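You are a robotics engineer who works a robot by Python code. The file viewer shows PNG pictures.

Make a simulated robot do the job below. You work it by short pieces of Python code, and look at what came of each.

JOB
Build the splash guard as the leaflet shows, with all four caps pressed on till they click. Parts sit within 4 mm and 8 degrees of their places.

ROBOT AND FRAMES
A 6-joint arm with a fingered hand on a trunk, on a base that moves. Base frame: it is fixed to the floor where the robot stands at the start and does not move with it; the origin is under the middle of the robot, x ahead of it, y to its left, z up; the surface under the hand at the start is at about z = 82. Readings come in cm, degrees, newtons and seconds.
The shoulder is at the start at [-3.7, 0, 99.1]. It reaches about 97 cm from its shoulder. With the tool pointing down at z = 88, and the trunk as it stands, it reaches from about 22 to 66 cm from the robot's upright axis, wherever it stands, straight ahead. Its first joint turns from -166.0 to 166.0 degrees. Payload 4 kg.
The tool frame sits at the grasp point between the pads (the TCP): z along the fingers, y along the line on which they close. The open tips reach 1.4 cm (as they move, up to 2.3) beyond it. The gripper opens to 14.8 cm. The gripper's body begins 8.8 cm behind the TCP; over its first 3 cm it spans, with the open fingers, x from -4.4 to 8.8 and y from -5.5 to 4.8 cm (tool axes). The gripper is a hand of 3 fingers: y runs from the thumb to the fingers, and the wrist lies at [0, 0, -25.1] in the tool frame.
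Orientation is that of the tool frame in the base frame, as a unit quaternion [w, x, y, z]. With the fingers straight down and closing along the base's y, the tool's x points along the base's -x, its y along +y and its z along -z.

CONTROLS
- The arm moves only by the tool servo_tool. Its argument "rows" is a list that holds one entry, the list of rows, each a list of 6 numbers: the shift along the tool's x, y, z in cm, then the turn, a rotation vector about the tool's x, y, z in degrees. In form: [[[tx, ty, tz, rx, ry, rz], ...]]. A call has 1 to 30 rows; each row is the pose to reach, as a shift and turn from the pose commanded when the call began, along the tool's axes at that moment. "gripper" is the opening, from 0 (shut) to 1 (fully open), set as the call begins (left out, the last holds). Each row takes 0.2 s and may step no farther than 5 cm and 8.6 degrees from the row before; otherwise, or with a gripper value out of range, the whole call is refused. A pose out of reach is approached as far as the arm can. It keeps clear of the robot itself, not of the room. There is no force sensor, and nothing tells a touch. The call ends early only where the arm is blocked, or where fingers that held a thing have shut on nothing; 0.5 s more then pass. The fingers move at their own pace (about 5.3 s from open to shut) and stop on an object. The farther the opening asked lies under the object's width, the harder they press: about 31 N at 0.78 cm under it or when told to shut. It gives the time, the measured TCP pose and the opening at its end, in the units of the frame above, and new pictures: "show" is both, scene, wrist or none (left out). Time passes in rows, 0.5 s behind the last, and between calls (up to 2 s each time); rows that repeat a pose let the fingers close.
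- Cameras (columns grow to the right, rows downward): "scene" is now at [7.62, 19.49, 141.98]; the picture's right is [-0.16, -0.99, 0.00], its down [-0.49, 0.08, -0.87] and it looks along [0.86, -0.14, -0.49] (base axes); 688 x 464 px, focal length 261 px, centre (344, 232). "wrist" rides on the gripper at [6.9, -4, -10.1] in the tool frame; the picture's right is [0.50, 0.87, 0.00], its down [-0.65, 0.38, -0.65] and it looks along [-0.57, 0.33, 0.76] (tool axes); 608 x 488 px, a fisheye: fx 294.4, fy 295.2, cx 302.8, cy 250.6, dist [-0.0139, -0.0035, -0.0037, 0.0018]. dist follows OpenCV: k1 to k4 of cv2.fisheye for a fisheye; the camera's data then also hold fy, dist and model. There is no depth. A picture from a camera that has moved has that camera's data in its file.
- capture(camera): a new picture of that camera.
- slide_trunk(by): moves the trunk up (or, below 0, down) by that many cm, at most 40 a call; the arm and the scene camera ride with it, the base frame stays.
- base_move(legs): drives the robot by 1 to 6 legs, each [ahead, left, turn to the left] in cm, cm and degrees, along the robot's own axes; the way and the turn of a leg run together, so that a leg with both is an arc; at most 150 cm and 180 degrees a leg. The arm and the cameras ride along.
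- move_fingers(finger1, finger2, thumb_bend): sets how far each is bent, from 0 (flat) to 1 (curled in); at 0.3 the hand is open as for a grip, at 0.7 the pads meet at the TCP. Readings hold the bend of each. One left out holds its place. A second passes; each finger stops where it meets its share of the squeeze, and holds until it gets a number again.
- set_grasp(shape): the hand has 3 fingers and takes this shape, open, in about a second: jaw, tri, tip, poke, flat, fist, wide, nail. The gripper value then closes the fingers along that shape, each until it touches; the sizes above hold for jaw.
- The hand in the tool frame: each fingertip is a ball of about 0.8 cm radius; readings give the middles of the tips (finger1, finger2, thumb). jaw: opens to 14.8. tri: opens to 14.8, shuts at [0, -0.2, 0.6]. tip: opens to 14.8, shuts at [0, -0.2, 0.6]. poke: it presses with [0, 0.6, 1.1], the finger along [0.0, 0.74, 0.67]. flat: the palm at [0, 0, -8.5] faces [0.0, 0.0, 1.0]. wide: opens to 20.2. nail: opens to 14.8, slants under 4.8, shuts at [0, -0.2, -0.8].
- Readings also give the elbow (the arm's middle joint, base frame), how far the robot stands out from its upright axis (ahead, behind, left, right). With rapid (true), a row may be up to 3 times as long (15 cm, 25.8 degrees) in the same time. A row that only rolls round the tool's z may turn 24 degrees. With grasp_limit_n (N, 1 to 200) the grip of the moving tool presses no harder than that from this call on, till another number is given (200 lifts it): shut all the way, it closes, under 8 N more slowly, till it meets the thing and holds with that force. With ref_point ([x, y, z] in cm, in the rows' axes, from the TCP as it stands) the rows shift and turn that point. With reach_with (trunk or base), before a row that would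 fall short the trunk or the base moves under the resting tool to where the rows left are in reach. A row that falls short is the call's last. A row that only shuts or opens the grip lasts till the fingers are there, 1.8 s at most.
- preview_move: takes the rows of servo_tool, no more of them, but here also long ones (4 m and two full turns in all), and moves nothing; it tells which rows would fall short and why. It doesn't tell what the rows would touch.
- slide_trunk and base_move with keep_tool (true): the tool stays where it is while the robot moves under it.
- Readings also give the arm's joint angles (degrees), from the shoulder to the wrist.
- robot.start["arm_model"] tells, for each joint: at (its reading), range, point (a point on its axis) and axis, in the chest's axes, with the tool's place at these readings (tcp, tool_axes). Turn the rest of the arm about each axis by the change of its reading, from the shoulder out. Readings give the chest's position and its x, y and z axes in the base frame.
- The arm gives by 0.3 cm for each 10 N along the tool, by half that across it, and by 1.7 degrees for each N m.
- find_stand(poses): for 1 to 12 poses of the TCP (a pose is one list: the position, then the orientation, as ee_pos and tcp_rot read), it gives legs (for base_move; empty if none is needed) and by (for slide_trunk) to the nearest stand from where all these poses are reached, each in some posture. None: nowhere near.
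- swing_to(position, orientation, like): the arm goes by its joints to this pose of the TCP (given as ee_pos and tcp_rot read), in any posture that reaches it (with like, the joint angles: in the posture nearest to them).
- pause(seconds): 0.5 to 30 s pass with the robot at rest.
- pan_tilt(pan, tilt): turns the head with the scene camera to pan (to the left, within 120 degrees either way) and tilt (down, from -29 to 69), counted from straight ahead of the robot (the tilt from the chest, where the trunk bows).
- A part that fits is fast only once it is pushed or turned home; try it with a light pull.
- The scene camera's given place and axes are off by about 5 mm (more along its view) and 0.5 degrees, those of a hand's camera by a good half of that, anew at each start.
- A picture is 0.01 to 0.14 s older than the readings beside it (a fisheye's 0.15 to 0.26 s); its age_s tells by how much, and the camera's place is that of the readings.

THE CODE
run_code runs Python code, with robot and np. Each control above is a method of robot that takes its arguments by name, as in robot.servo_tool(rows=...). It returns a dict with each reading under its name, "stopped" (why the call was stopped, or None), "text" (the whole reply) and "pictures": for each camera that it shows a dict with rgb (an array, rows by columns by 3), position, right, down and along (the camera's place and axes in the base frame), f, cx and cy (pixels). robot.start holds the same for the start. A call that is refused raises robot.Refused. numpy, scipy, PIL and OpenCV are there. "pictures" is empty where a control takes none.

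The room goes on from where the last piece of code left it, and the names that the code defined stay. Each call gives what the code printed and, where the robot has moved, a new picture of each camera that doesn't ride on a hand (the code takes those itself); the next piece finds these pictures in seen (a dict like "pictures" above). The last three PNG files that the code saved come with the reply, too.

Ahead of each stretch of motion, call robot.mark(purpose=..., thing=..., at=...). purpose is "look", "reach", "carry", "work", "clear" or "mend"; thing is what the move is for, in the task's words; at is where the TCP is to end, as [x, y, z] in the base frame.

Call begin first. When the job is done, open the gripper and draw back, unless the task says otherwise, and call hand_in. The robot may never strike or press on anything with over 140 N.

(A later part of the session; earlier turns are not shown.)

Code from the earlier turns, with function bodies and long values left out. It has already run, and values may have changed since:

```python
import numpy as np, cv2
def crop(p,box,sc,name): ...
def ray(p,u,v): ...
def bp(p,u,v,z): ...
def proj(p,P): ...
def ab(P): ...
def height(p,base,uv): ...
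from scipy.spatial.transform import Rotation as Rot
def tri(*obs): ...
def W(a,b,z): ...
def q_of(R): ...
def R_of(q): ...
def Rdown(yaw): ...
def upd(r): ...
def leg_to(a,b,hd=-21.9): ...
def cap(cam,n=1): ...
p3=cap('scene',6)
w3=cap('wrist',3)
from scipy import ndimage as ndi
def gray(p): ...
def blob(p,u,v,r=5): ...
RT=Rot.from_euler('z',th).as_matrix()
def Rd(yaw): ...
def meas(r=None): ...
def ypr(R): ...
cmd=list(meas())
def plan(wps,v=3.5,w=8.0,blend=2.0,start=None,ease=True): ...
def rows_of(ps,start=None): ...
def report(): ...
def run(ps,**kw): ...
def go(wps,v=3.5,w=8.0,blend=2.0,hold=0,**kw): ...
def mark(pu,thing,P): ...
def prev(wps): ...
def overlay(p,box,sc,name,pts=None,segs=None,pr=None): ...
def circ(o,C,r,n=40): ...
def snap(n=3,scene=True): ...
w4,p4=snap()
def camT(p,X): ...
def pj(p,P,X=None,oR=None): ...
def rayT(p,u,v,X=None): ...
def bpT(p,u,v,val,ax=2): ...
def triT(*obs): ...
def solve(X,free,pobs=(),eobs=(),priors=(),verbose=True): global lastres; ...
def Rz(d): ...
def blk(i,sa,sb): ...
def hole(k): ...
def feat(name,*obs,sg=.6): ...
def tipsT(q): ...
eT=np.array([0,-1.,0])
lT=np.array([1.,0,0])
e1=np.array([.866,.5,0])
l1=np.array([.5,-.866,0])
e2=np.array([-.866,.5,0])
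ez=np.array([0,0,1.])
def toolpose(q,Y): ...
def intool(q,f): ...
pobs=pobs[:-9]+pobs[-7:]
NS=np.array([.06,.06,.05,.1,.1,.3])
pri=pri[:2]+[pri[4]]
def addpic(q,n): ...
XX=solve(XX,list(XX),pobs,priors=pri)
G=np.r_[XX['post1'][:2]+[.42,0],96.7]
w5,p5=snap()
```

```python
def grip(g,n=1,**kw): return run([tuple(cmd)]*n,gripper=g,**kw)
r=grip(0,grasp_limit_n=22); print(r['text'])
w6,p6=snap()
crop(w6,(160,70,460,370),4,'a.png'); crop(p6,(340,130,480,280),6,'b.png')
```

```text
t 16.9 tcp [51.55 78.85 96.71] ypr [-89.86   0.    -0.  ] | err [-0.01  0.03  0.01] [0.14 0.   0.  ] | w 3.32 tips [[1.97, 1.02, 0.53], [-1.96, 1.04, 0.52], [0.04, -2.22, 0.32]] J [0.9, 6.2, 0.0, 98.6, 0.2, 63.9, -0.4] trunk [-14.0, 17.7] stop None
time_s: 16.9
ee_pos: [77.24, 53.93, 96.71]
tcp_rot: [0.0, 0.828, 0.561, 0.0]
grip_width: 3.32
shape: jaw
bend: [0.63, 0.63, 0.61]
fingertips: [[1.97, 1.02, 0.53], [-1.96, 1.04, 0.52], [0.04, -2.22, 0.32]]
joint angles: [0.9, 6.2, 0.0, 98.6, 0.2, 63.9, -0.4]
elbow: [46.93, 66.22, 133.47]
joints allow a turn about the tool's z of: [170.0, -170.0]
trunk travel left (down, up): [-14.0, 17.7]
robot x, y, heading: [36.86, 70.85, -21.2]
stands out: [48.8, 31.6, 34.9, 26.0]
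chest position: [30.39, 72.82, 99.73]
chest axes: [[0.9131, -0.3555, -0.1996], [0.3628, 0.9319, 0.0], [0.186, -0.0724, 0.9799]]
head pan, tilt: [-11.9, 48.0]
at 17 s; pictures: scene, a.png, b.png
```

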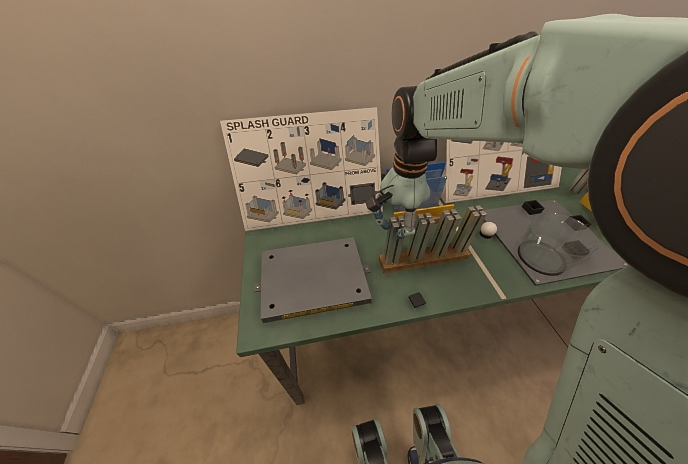

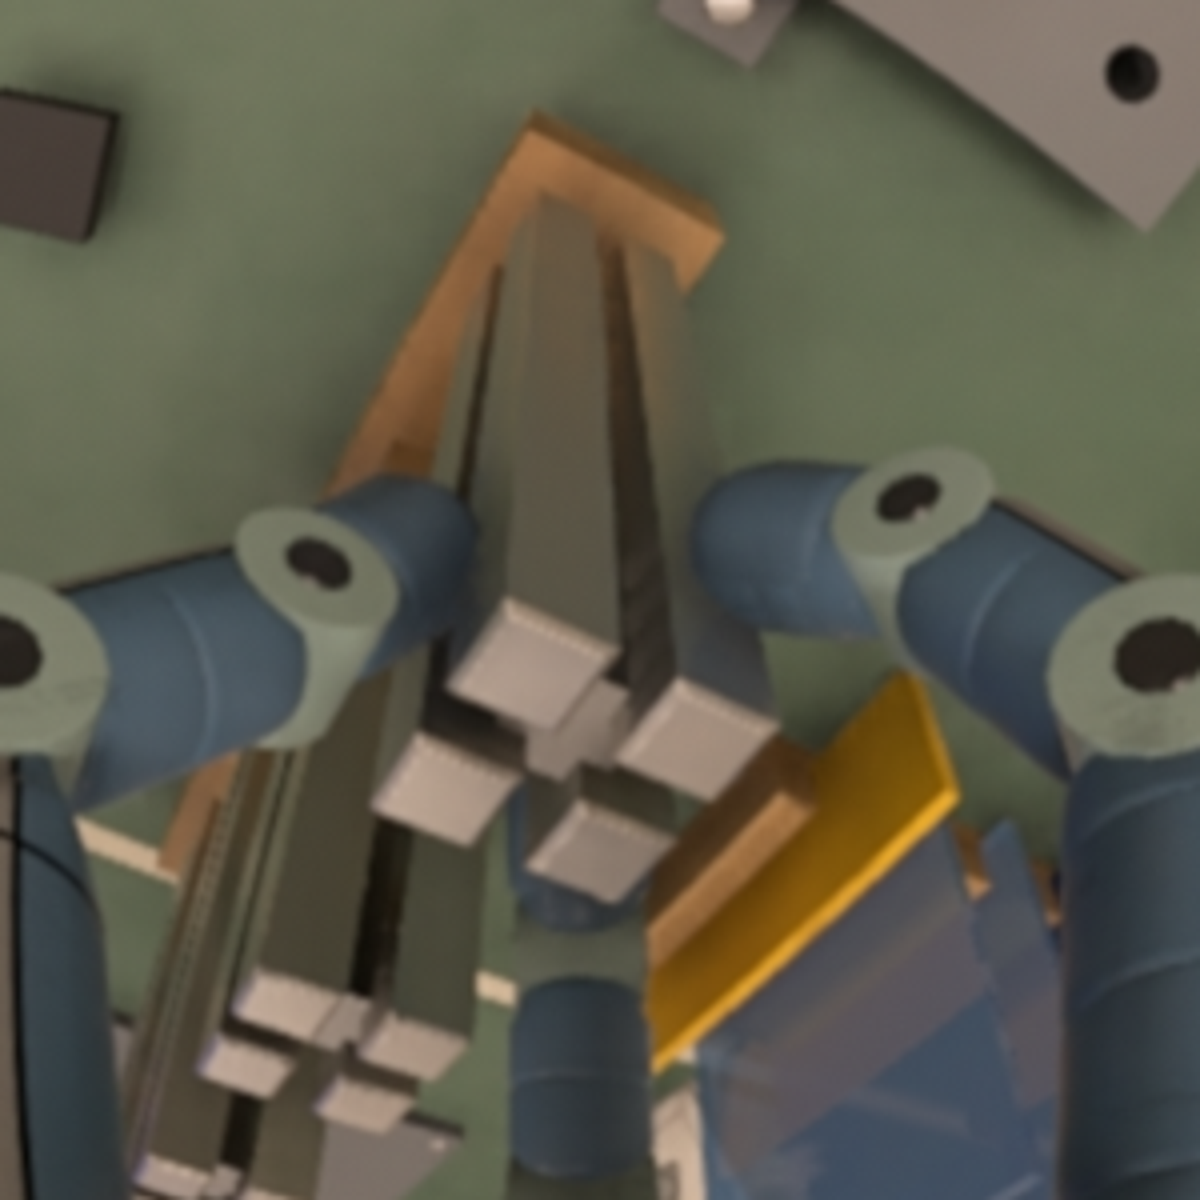

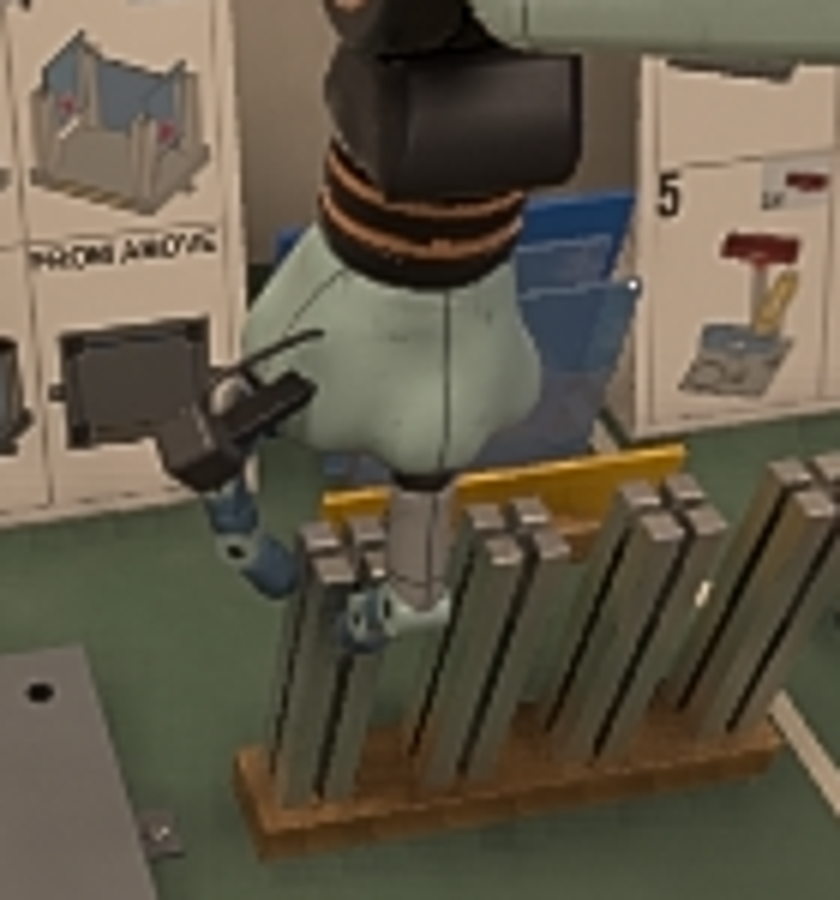

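```python
H=hole('BL')(XX); print(H)
mark("carry","first post",(H[0]+.4,H[1],96.7))
go([((G[0],G[1],101.5),-90),((H[0]+.4,H[1]-3,100.2),-90)],v=3,blend=1.8)
w7,p7=snap()
crop(w7,(160,40,460,340),4,'a.png'); crop(p7,(220,160,340,280),8,'b.png'); crop(w7,(0,0,608,488),2,'c.png')
```

```text
[ 58.1  109.19  84.14]
t 20.1 tcp [ 58.41 106.19 100.11] ypr [-89.86   0.    -0.  ] | err [-0.1  -0.   -0.09] [0.14 0.   0.  ] | w 3.26 tips [[1.87, 1.18, 0.48], [-2.03, 1.06, 0.47], [0.0, -2.11, 0.51]] J [-28.9, 28.0, 0.0, 59.6, -5.5, 82.4, 29.8] trunk [-14.0, 17.7] stop None
at 20 s; pictures: scene, a.png, b.png, c.png
```

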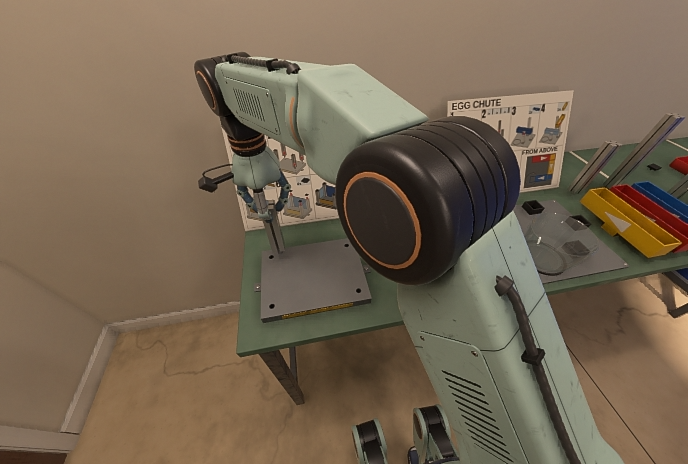

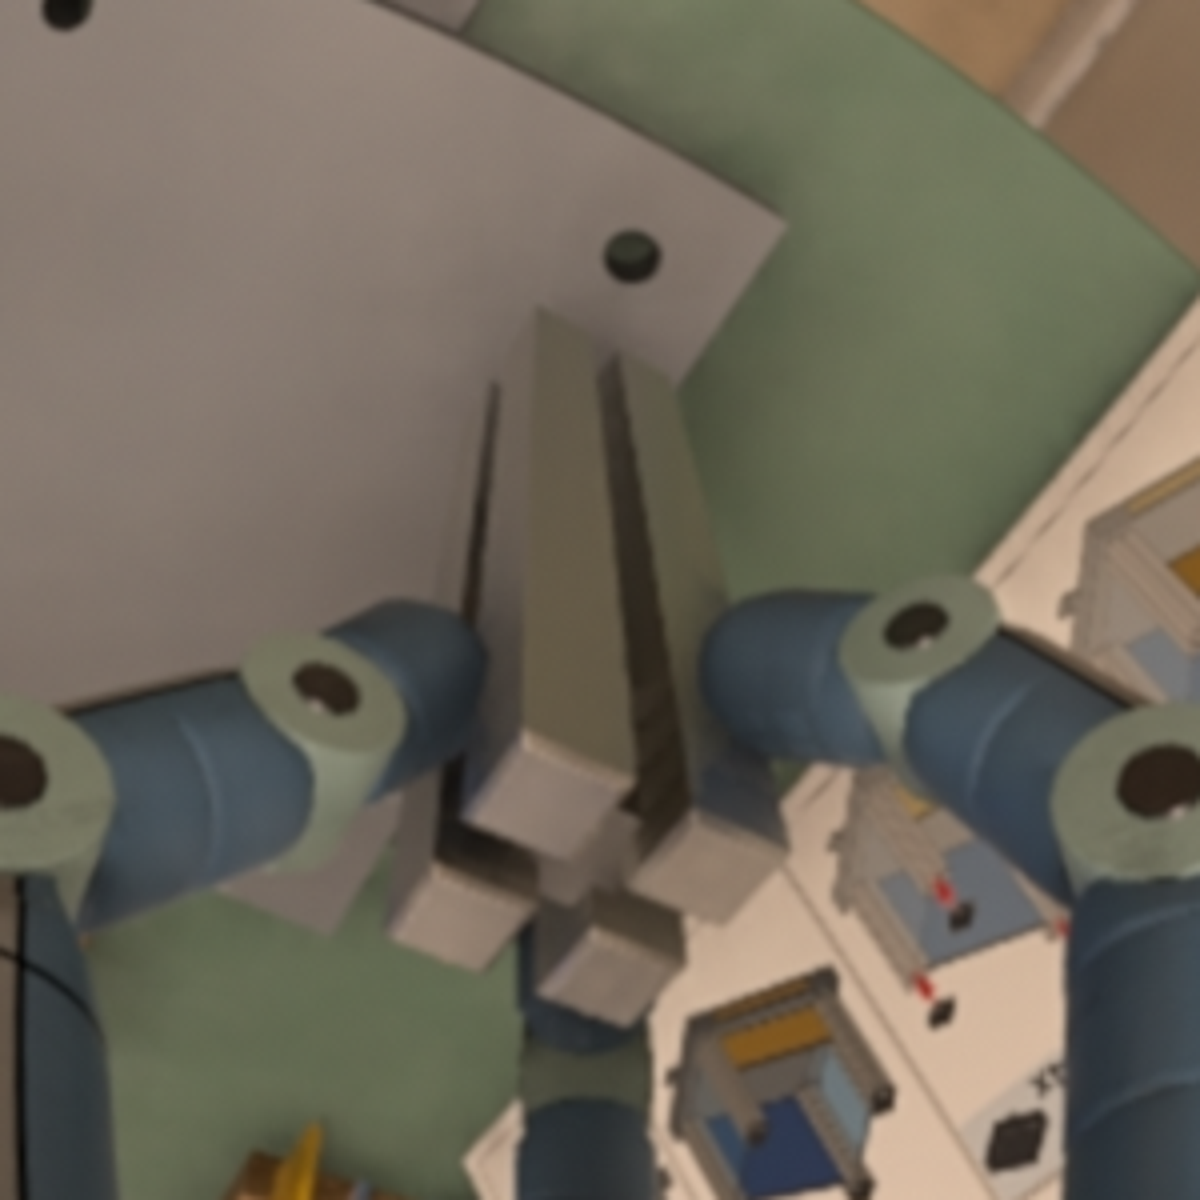

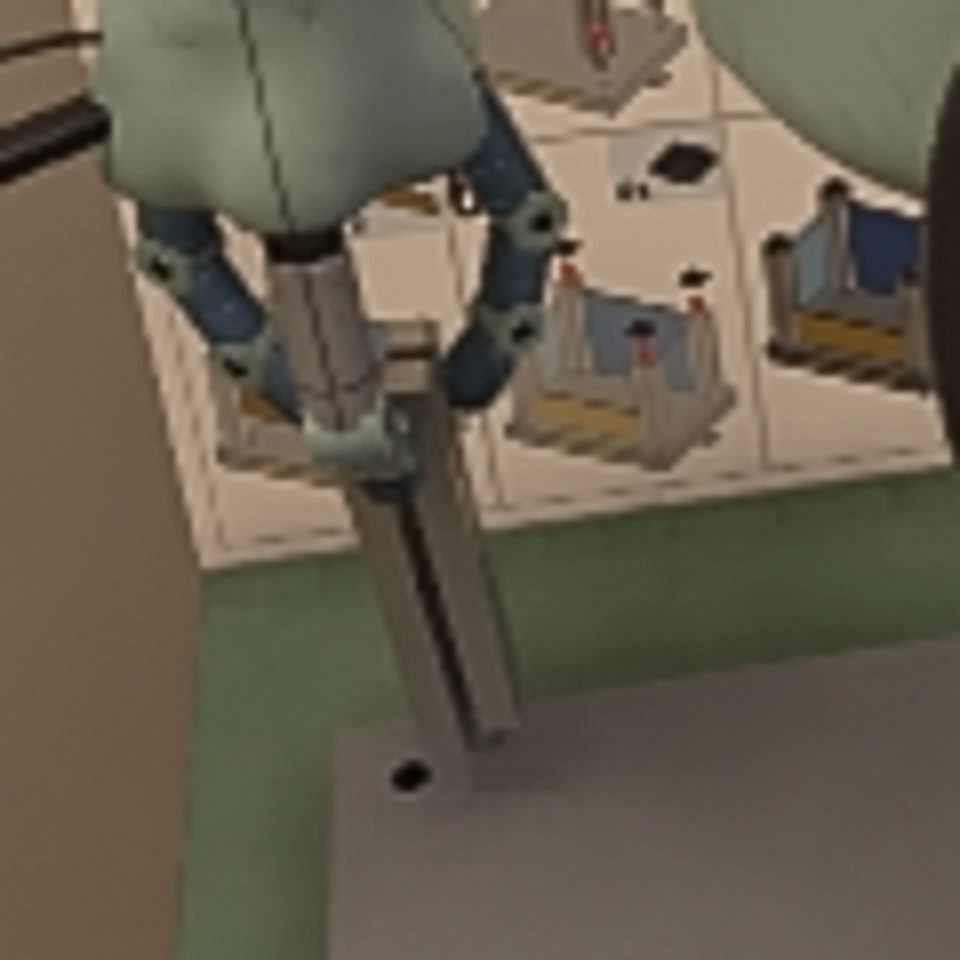

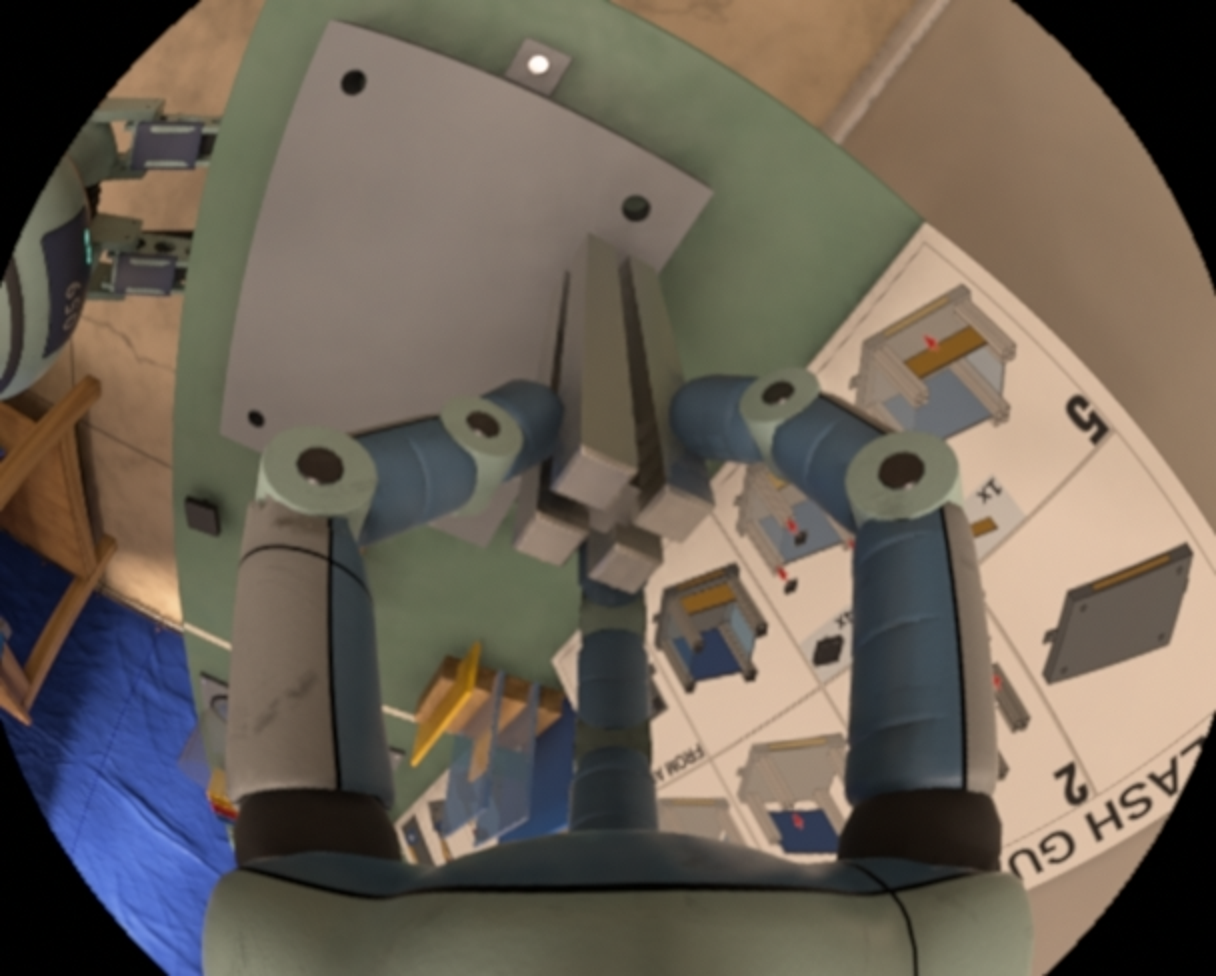

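```python
def samp(p,uv):
    if '_f' not in p: p['_f']=p['rgb'].astype(float)
    return np.stack([ndi.map_coordinates(p['_f'][...,c],[uv[...,1]-.5,uv[...,0]-.5],order=1,mode='nearest') for c in range(3)],-1)
def holec(p,u,v,r):
    c=np.array([u,v],float)
    for it in range(2):
        t=np.linspace(0,2*np.pi,36,endpoint=False); rr=np.arange(r*.45,r*1.7,.2); D=np.stack([np.cos(t),np.sin(t)],1)
        g=samp(p,c+D[:,None]*rr[None,:,None]).mean(-1); pts=[]
        for k in range(36):
            hi=g[k,-3:].mean(); lo=g[k].min(); m=(hi+lo)/2; i=np.where(g[k]<m)[0][-1]
            if i<len(rr)-1: pts.append(c+D[k]*(rr[i]+.2*(m-g[k,i])/(g[k,i+1]-g[k,i])))
        e=cv2.fitEllipse(np.array(pts,np.float32)); c=np.array(e[0])
    return c,e[1]
def addhole(q,k,sg=.25):
    uv=pj(q,hole(k)(XX))[0]; d=np.linalg.norm(hole(k)(XX)-camT(q,XX)[0]); c,ax=holec(q,*uv,.6*q['f']/d)
    print(q['id'],k,c-uv,'diam',max(ax)*d/q['f']); pobs.append((q,hole(k),c,sg))
def camdirs(p,uvs):
    o,R=camT(p,XX); return np.array([R.T@rayT(p,u,v)[1] for u,v in uvs])
def findedge(p,fn,X,rng=3,n=8,t0=.15,t1=.85,thr=4,sg=.4,wt=None):
    P0,P1=fn(X); ts=np.linspace(t0,t1,n); P=P0+np.outer(ts,P1-P0); uv=pj(p,P,X); tg=pj(p,P+1e-3*(P1-P0),X)-uv; tg/=np.linalg.norm(tg,axis=1)[:,None]; nr=tg[:,::-1]*[1,-1]
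    ss=np.arange(-rng-1,rng+1.01,.25); out=[]
    for k in range(n):
        if not(3<uv[k,0]<p['rgb'].shape[1]-3 and 3<uv[k,1]<p['rgb'].shape[0]-3): continue
        pr=np.mean([samp(p,uv[k]+np.outer(ss,nr[k])+o*tg[k]) for o in(-1,0,1)],0)
        dg=ndi.gaussian_filter1d(pr,2.5,axis=0,order=1)*4
        g=(np.linalg.norm(dg,axis=1) if wt is None else dg@np.array(wt))[4:-4]; i=int(np.argmax(g))
        if 0<i<len(g)-1 and g[i]>thr:
            d=(g[i-1]-g[i+1])/(2*(g[i-1]-2*g[i]+g[i+1])); out.append(uv[k]+(ss[i+4]+.25*d)*nr[k])
    if not out: return None
    p.setdefault('_pts',[]).extend(out)
    return (p,fn,camdirs(p,out),sg)
def Rv(v): return Rot.from_rotvec(np.radians(v)).as_matrix()
def onb(name,f): return lambda Y: Y[name][:3]+np.array(f(Y),float)@Rv(Y[name][3:6]).T
def line(p,fn,X=None):
    P0,P1=fn(X or XX); return pj(p,P0+np.outer(np.linspace(0,1,12),P1-P0),X)
XX['pd']=np.array([1.5,.32,14.])
def topedges(name):
    E=[]
    for sa in(1,-1):
        for sb in(1,-1):
            for (i,j),(k,l) in(((0,0),(0,1)),((0,1),(1,1)),((1,1),(1,0)),((1,0),(0,0))):
                E.append(onb(name,lambda Y,sa=sa,sb=sb,i=i,j=j,k=k,l=l:[[sa*Y['pd'][i],sb*Y['pd'][j],0],[sa*Y['pd'][k],sb*Y['pd'][l],0]]))
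    return E
def cv_(Y,c): return np.sign(c)*Y['pd'][0 if abs(c)==2 else 1]
def vedge(name,ca,cb): return onb(name,lambda Y:[[cv_(Y,ca),cv_(Y,cb),0],[cv_(Y,ca),cv_(Y,cb),-Y['pd'][2]]])
def bedge(name,c0,c1): return onb(name,lambda Y:[[cv_(Y,c[0]),cv_(Y,c[1]),-Y['pd'][2]] for c in(c0,c1)])
def postobs(q,name,X,rng,top=True):
    q['_pts']=[]; E=[findedge(q,f,X,rng,3,.25,.75,thr=8,sg=.6) for f in topedges(name)] if top else []
    for c,t0 in(((-2,2),.05),((-1,2),.05),((1,2),.05),((2,2),.35),((-2,-1),.4)):
        E.append(findedge(q,vedge(name,*c),X,min(rng,2 if c!=(-2,-1) else 1.2),8,t0,.93,thr=4,sg=.4))
    for c in(((-2,2),(-1,2)),((1,2),(2,2))): E.append(findedge(q,bedge(name,*c),X,rng,4,.2,.8,thr=3,sg=.3))
    return [e for e in E if e]
def postsegs(q,name,X=None): return [line(q,f,X) for f in topedges(name)+[vedge(name,*c) for c in((-2,2),(-1,2),(1,2),(2,2),(-2,-1),(-2,-2))]+[bedge(name,(-2,2),(2,2)),bedge(name,(-2,2),(-2,-2))]]
addpic(w5,'w5'); addpic(w7,'w7')
addhole(w5,'BR')
for k in('BL','FL','FR'): addhole(w7,k)
pobs+= [(w5,lambda Y:Y['f_cap'],np.array([341,221])/2,.6),(w7,lambda Y:Y['f_cap'],np.array([203,519])/2,.8),(w7,lambda Y:Y['f_leafR'],np.array([160+462/4,40+1160/4]),.8)]
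for i,l in {1:[(577,469),(659,507),(537,529),(614,559)],2:[(466,639),(530,659),(446,669),(504,686)]}.items():
    for uv,sg in zip(l,[(-1,1),(1,1),(-1,-1),(1,-1)]): pobs.append((w5,blk(i,*sg),np.array(uv)/2,.6))
feat('scrR',(w4,681/2,131/2),(w5,685/2,140/2),sg=.5)
feat('leafL',(w7,924/2,222/2),(p3,240+27/5,150+406/5))
XX=solve(XX,[k for k in XX if k!='pd'],pobs,priors=pri)
for k in XX:
    if k[:2]=='n_': print(k,XX[k])
print('bottom corner',triT((w4,180+618/5,80+120/5),(w5,591/2,236/2),(p3,375+12.3,195+69.8)))
```

```text
w5 BR [1.72 0.09] diam 1.2075318317878025
w7 BL [-2.12  1.45] diam 1.2931991133193055
w7 FL [-2.52  2.22] diam 1.2721325029875064
w7 FR [-0.79  1.59] diam 1.1181929272155968
rms [0.62, None, 0.56]
  camw [-0.12 -0.08 -0.   -0.14 -0.12 -0.21] +- [0.05 0.07 0.1  0.11 0.13 0.14]
  cams [ 0.24 -0.14  0.71  0.46 -0.34 -0.21] +- [0.18 0.19 0.17 0.17 0.14 0.1 ]
  post1 [51.19 78.75  0.37] +- [0.06 0.06 0.51]
  post2 [51.24 72.54  0.37] +- [0.06 0.05 0.57]
  post3 [51.26 66.33  0.13] +- [0.07 0.05 0.61]
  post4 [51.28 60.14  0.03] +- [0.07 0.06 0.59]
  pz [98.25  0.9 ] +- [0.08 0.01]
  base [51.11 98.89 84.34  0.28  7.01  9.99] +- [0.08 0.08 0.11 0.13 0.02 0.03]
  h [0.9 1. ] +- [0.12 0.12]
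n_w3 [-0.02  0.01 -0.02 -0.01  0.01 -0.06]
n_w4 [ 0.04 -0.    0.03  0.06 -0.01  0.53]
n_w5 [-0.05 -0.02 -0.02 -0.09  0.02 -0.05]
n_w7 [ 0.02  0.02  0.01  0.   -0.03 -0.1 ]
bottom corner (array([49.9 , 80.15, 84.48]), [0.08, 0.08, 0.02])
at 20 s; pictures: none, as the robot has not moved
```

```python
r=robot.capture(camera='wrist'); w7b=r['pictures']['wrist']; print(r['text'][:200],w7b['age_s'],w7b['position']-w7['position'])
print(holec(w7b,318,104,7)[0],holec(w7,318,104,7)[0])
XX['pd']=np.array([1.5,.31,13.9])
X=dict(XX); X['P']=np.r_[XX['post1'][:2],XX['pz'][0],0,0,0]
for rng in(2.5,1.5):
    X=solve(X,['P','pd'],eobs=postobs(w5,'P',X,rng),priors=[lambda Y:Y['P'][3:5]/.3,lambda Y:(Y['P'][2]-98.25)/.05])
overlay(w5,(230,100,380,310),5,'a.png',pts=w5['_pts'],segs=postsegs(w5,'P',X))
XX['pd']=X['pd']; ref5=X['P'].copy()
X['P']=ref5+np.r_[meas(w7['st'])[0]-meas(w5['st'])[0],0,0,0]+[.15,0,.1,0,0,0]
for rng in(4,2,1.5):
    X=solve(X,['P'],eobs=postobs(w7,'P',X,rng),verbose=rng==1.5)
def pin(X,name='P',ext=1.2): return onb(name,lambda Y:[0,0,-Y['pd'][2]-ext])(X)
print('pin',pin(X),'hole',hole('BL')(X))
overlay(w7,(230,90,380,310),5,'b.png',pts=w7['_pts'],segs=postsegs(w7,'P',X))
overlay(p7,(250,190,300,270),12,'c.png',pts=list(pj(p7,[pin(X,'P',1.6),hole('BL')(X)])),segs=[line(p7,f,X) for f in[vedge('P',-2,2),vedge('P',-2,-2),vedge('P',-2,1),vedge('P',-2,-1),vedge('P',2,-2),bedge('P',(-2,2),(-2,-2))]])
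```

```text
taken 0.228 [0. 0. 0.]
[318.04 104.2 ] [318.04 104.2 ]
rms [None, 1.08, 0.17]
  P [51.2  78.71 98.25 -0.   -0.09  0.12] +- [0.02 0.04 0.05 0.15 0.09 0.2 ]
  pd [ 1.49  0.31 13.88] +- [0.01 0.01 0.17]
rms [None, 0.72, 0.13]
  P [51.2  78.71 98.25 -0.03 -0.06  0.09] +- [0.02 0.04 0.05 0.15 0.09 0.19]
  pd [ 1.49  0.31 13.91] +- [0.01 0.01 0.17]
rms [None, 0.81, None]
  P [ 58.3  106.34 101.87  -0.13   1.47  -0.32] +- [0.01 0.02 0.03 0.07 0.07 0.2 ]
pin [ 57.91 106.3   86.76] hole [ 58.07 108.91  84.34]
at 20 s; pictures: a.png, b.png, c.png
```

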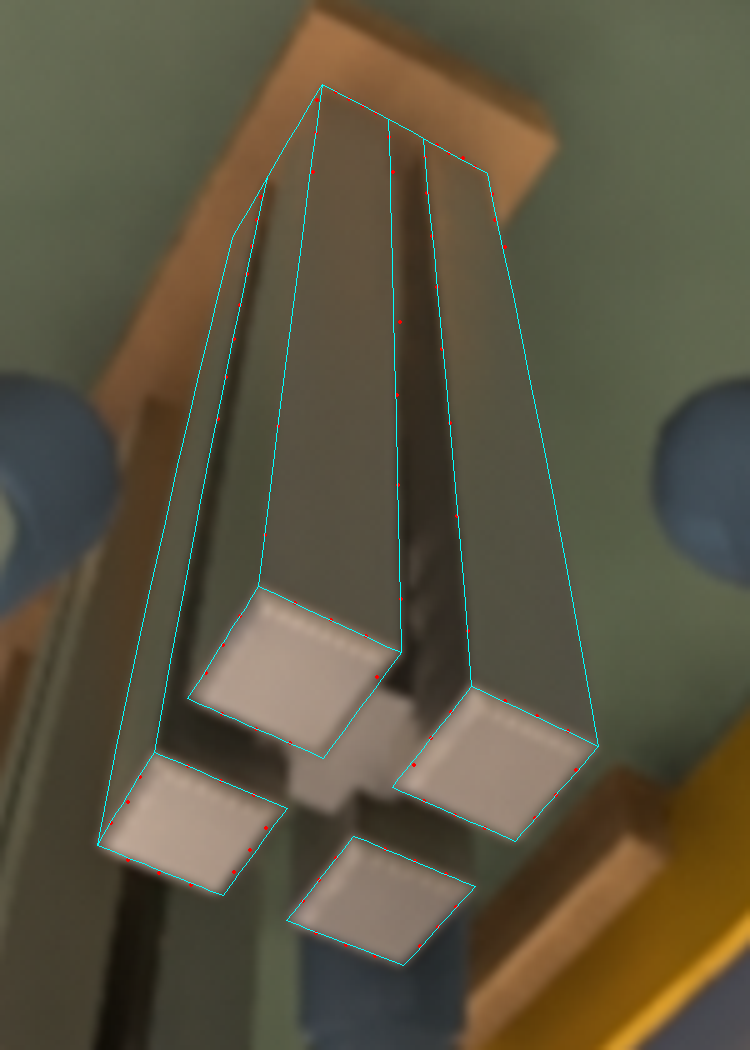

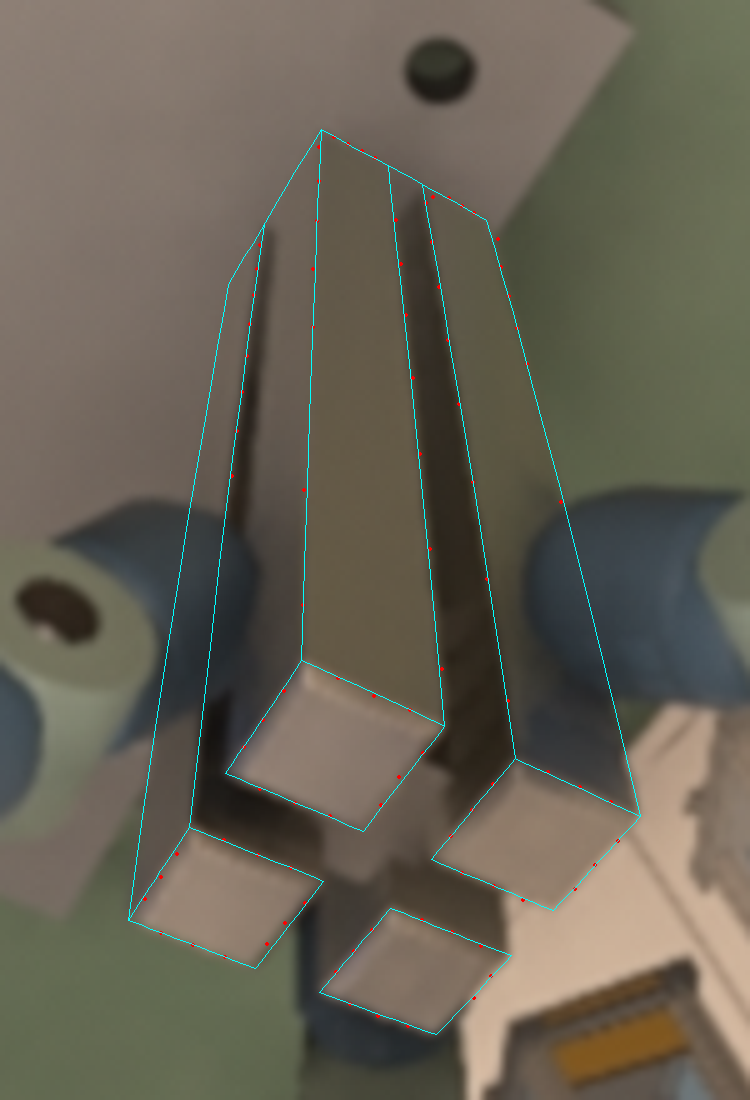

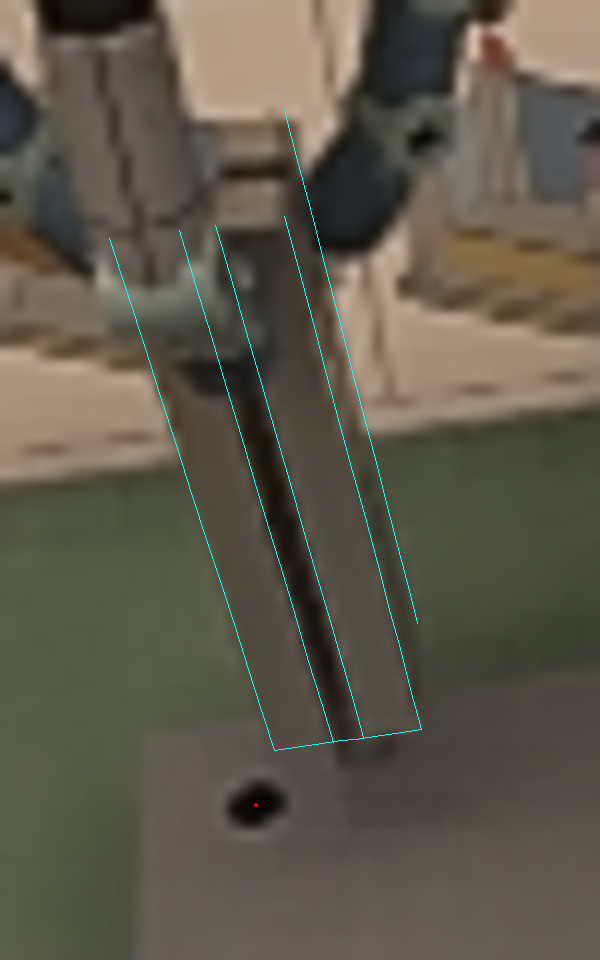

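```python
def toolfor(q,Pnow,Ptar,base='meas'):
    P,R=meas(q['st']) if base=='meas' else q['cmd']
    dR=Rv(Ptar[3:6])@Rv(Pnow[3:6]).T
    return np.array(Ptar[:3])+dR@(P-Pnow[:3]), dR@R
def posttar(k,up=0): return np.r_[hole(k)(XX)+[0,0,XX['pd'][2]+up],0,0,XX['base'][3]]
def carried(q0,P0,q1):
    Pa,Ra=meas(q0['st']); Pb,Rb=meas(q1['st']); dR=Rb@Ra.T
    return np.r_[Pb+dR@(P0[:3]-Pa),np.degrees(Rot.from_matrix(dR@Rv(P0[3:6])).as_rotvec())]
def fitpost(q,P0,rngs=(3,2,1.5)):
    X=dict(XX); X['P']=np.array(P0,float)
    for rng in rngs: X=solve(X,['P'],eobs=postobs(q,'P',X,rng),verbose=rng==rngs[-1])
    return X
XX['bd']=np.array([9.5,12.5])
def bside(c0,c1): return lambda Y: Y['base'][:3]+np.array([[c[0]*Y['bd'][0],c[1]*Y['bd'][1],0] for c in(c0,c1)])@Rz(Y['base'][3]).T
def localize(q,n,holes):
    q['id']=n; XX['n_'+n]=np.zeros(6); po=[]
    for k in holes:
        uv=pj(q,hole(k)(XX))[0]; d=np.linalg.norm(hole(k)(XX)-camT(q,XX)[0]); c,ax=holec(q,*uv,.6*q['f']/d); print(k,uv,c-uv,round(max(ax)*d/q['f'],2)); po.append((q,hole(k),c,.25))
    XX['n_'+n]=solve(XX,['n_'+n],po,priors=[lambda Y:Y['n_'+n]/NS],verbose=False)['n_'+n]; print('n',XX['n_'+n])
P7=X['P'].copy()
T=toolfor(w7,P7,posttar('BL',2.1)); print(T[0],ypr(T[1]))
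go([(T[0]+[0,0,.8],T[1]),T],v=1.5,blend=.6,hold=1)
w8,p8=snap()
localize(w8,'w8',['FL','FR'])
X=fitpost(w8,carried(w7,P7,w8)); print('pin-hole',pin(X)-hole('BL')(X))
overlay(w8,(100,20,400,320),3.5,'a.png',pts=w8['_pts'],segs=postsegs(w8,'P',X)); crop(p8,(240,190,300,270),10,'b.png')
```

```text
[ 58.22 108.77  98.59] [-89.25  -1.47   0.14]
t 21.3 tcp [ 58.23 108.91  98.41] ypr [-89.13  -1.56   0.07] | err [ 0.01  0.14 -0.18] [ 0.13 -0.09 -0.08] | w 3.3 tips [[1.87, 1.18, 0.48], [-1.93, 1.25, 0.5], [0.0, -2.11, 0.51]] J [-31.3, 29.2, 0.0, 60.7, -6.8, 78.9, 31.8] trunk [-14.0, 17.7] stop None
FL [155.85  65.6 ] [ 1.28 -0.39] 1.23
FR [115.32 231.52] [ 0.87 -1.06] 1.13
n [-0.03 -0.    0.06 -0.11  0.08  0.04]
rms [None, 1.14, None]
  P [ 58.08 108.96 100.19   0.36  -0.27   1.59] +- [0.02 0.04 0.05 0.13 0.11 0.36]
pin-hole [0.09 0.14 0.74]
at 21 s; pictures: scene, a.png, b.png
```

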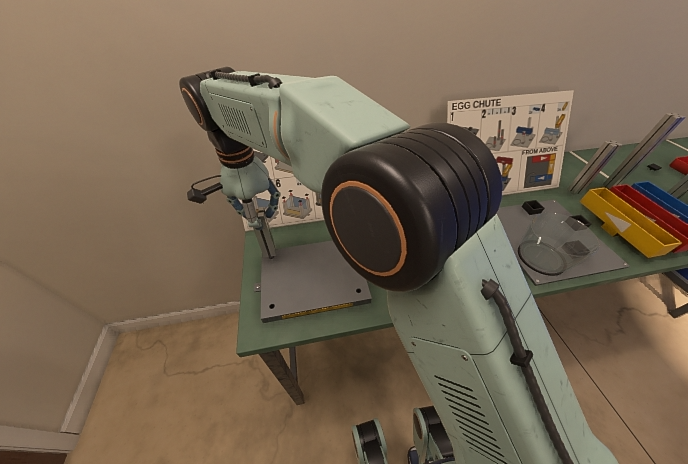

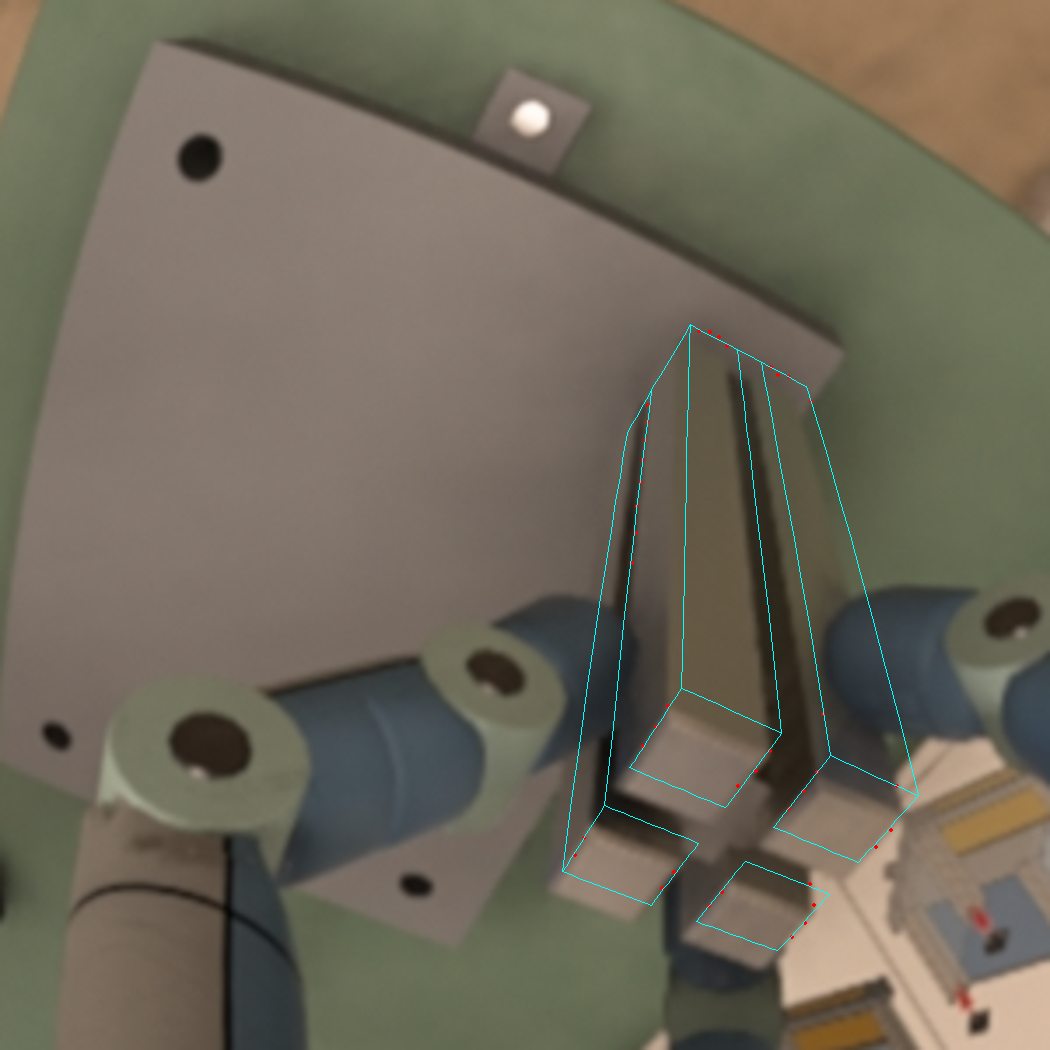

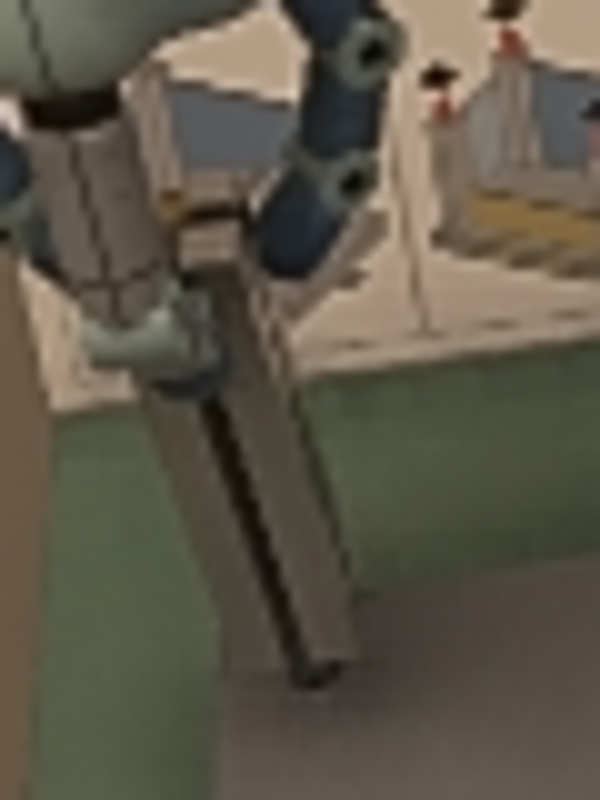

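```python
for q in (w3,w4,w5,w6,w7,w8):
    P,R=meas(q['st']); o,Rc=camT(dict(q,id=None),dict(camw=np.zeros(6)))
    Rn=q['cmd'][1].T@Rc
    if q is w3: Rn0=np.array([[.5,.866,0],[-.6547,.378,-.6546],[-.5669,.3273,.756]]).T
    print(R.T@(o-P), q['cmd'][1].T@(o-q['cmd'][0]), np.degrees(Rot.from_matrix(Rn@Rn0.T).as_rotvec()), q['cmd'][1].T@XX.get('n_'+q.get('id',''),np.zeros(6))[:3])
def carried(q0,P0,q1):
    Pa,Ra=camT(q0,XX); Pb,Rb=camT(q1,XX); dR=Rb@Ra.T
    return np.r_[Pb+dR@(P0[:3]-Pa),np.degrees(Rot.from_matrix(dR@Rv(P0[3:6])).as_rotvec())]
X=fitpost(w8,carried(w7,P7,w8)); print('pin-hole',pin(X)-hole('BL')(X))
localize(w8,'w8',['FL','FR','BR'])
X=fitpost(w8,carried(w7,P7,w8)); print('pin-hole',pin(X)-hole('BL')(X))
S4=[bside((-1,1),(1,1)),bside((1,1),(1,-1)),bside((1,-1),(-1,-1)),bside((-1,-1),(-1,1))]
overlay(w8,(100,20,400,320),3.5,'a.png',pts=w8['_pts'],segs=postsegs(w8,'P',X)+[line(w8,f) for f in S4])
overlay(w7,(100,0,400,300),3.5,'b.png',segs=[line(w7,f) for f in S4])
```

```text
[  6.87  -3.87 -10.17] [  6.87  -3.87 -10.17] [ 0.09 -0.01  0.01] [0.02 0.01 0.02]
[  6.86  -3.95 -10.11] [  6.92  -3.98 -10.1 ] [0.1  0.08 0.1 ] [-0.    0.04 -0.03]
[  6.89  -3.88 -10.26] [  6.95  -3.91 -10.3 ] [0.15 0.18 0.09] [-0.02 -0.05  0.02]
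[  6.88  -3.89 -10.26] [  6.9   -3.92 -10.27] [0.13 0.18 0.09] [0. 0. 0.]
[  7.04  -3.97 -10.24] [  7.02  -4.09 -10.15] [0.23 0.09 0.04] [ 0.02  0.02 -0.01]
[  6.76  -4.06 -10.39] [  6.9   -4.09 -10.19] [-0.1   0.08 -0.01] [-0.   -0.03 -0.06]
rms [None, 0.63, None]
  P [ 58.02 108.75 100.35  -0.     0.13   1.08] +- [0.01 0.02 0.03 0.09 0.08 0.21]
pin-hole [-0.08 -0.16  0.91]
FL [155.85  65.6 ] [ 1.28 -0.39] 1.23
FR [115.32 231.52] [ 0.87 -1.06] 1.13
BR [218.7  274.39] [ 0.14 -1.21] 1.11
n [-0.03  0.02  0.11 -0.1   0.04  0.08]
rms [None, 0.63, None]
  P [ 58.03 108.78 100.41   0.01   0.09   1.13] +- [0.01 0.02 0.03 0.09 0.08 0.21]
pin-hole [-0.06 -0.13  0.96]
at 21 s; pictures: a.png, b.png
```

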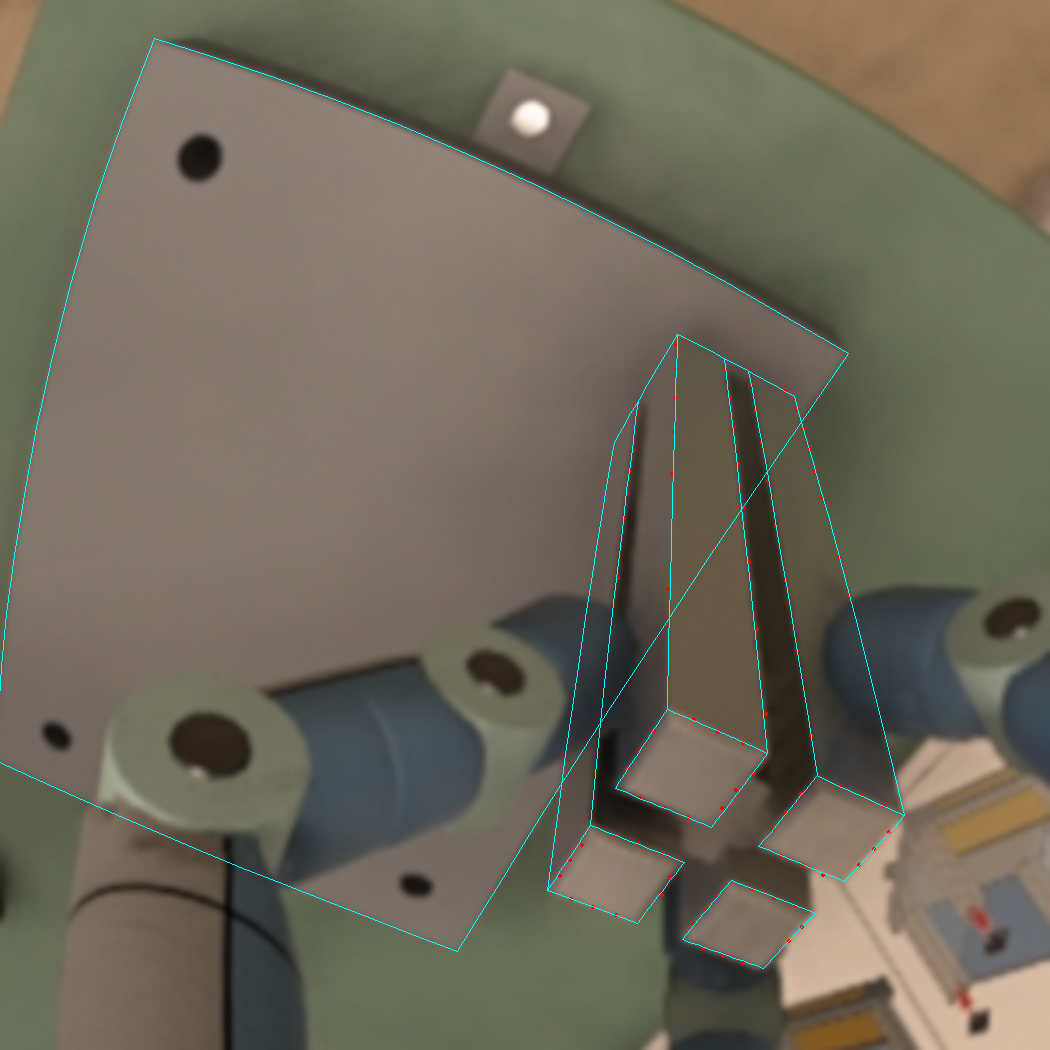

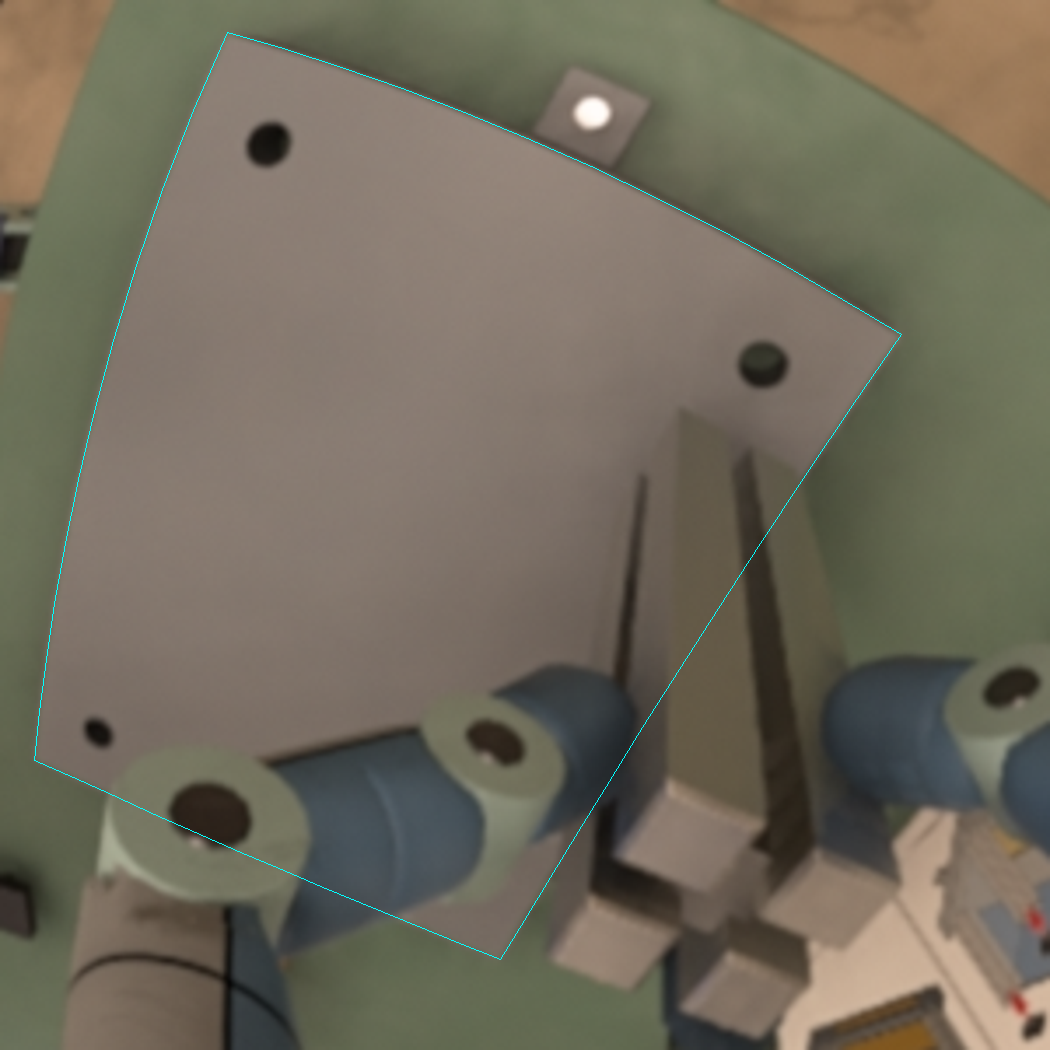

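```python
P8=X['P'].copy(); P8[5]-=.3
T0=toolfor(w8,P8,posttar('BL',1.9),'cmd'); T1=toolfor(w8,P8,posttar('BL',0.9),'cmd')
mark("work","first post",T1[0]-[0,0,1.3])
run([T0]+plan([T1],v=.5,start=T0,ease=False))
w9=snap(scene=False)
localize(w9,'w9',['FL','FR','BR'])
Pp=carried(w8,X['P'],w9); print('if rigid',Pp)
X=fitpost(w9,Pp); print('pin-hole',pin(X)-hole('BL')(X))
overlay(w9,(100,20,400,320),3.5,'a.png',pts=w9['_pts'],segs=postsegs(w9,'P',X))
```

```text
t 22.3 tcp [ 58.28 108.94  97.28] ypr [-89.7   -1.53   0.22] | err [ 0.02  0.03 -0.05] [0.1  0.04 0.1 ] | w 3.25 tips [[1.87, 1.18, 0.48], [-1.93, 1.25, 0.5], [0.0, -2.11, 0.51]] J [-31.4, 29.6, 0.0, 62.1, -6.8, 77.2, 32.5] trunk [-14.0, 17.7] stop None
FL [147.25  71.43] [ 1.96 -0.57] 1.22
FR [111.59 241.56] [ 1.08 -1.93] 1.11
BR [217.74 284.32] [-0.17 -2.13] 1.1
n [-0.03  0.04  0.26 -0.09  0.04  0.17]
if rigid [ 58.04 108.99  99.14  -0.01   0.06   0.63]
rms [None, 0.95, None]
  P [ 58.04 108.99  99.13   0.14   0.22   0.33] +- [0.02 0.02 0.03 0.13 0.1  0.22]
pin-hole [-0.08  0.11 -0.32]
at 22 s; pictures: scene, a.png
```

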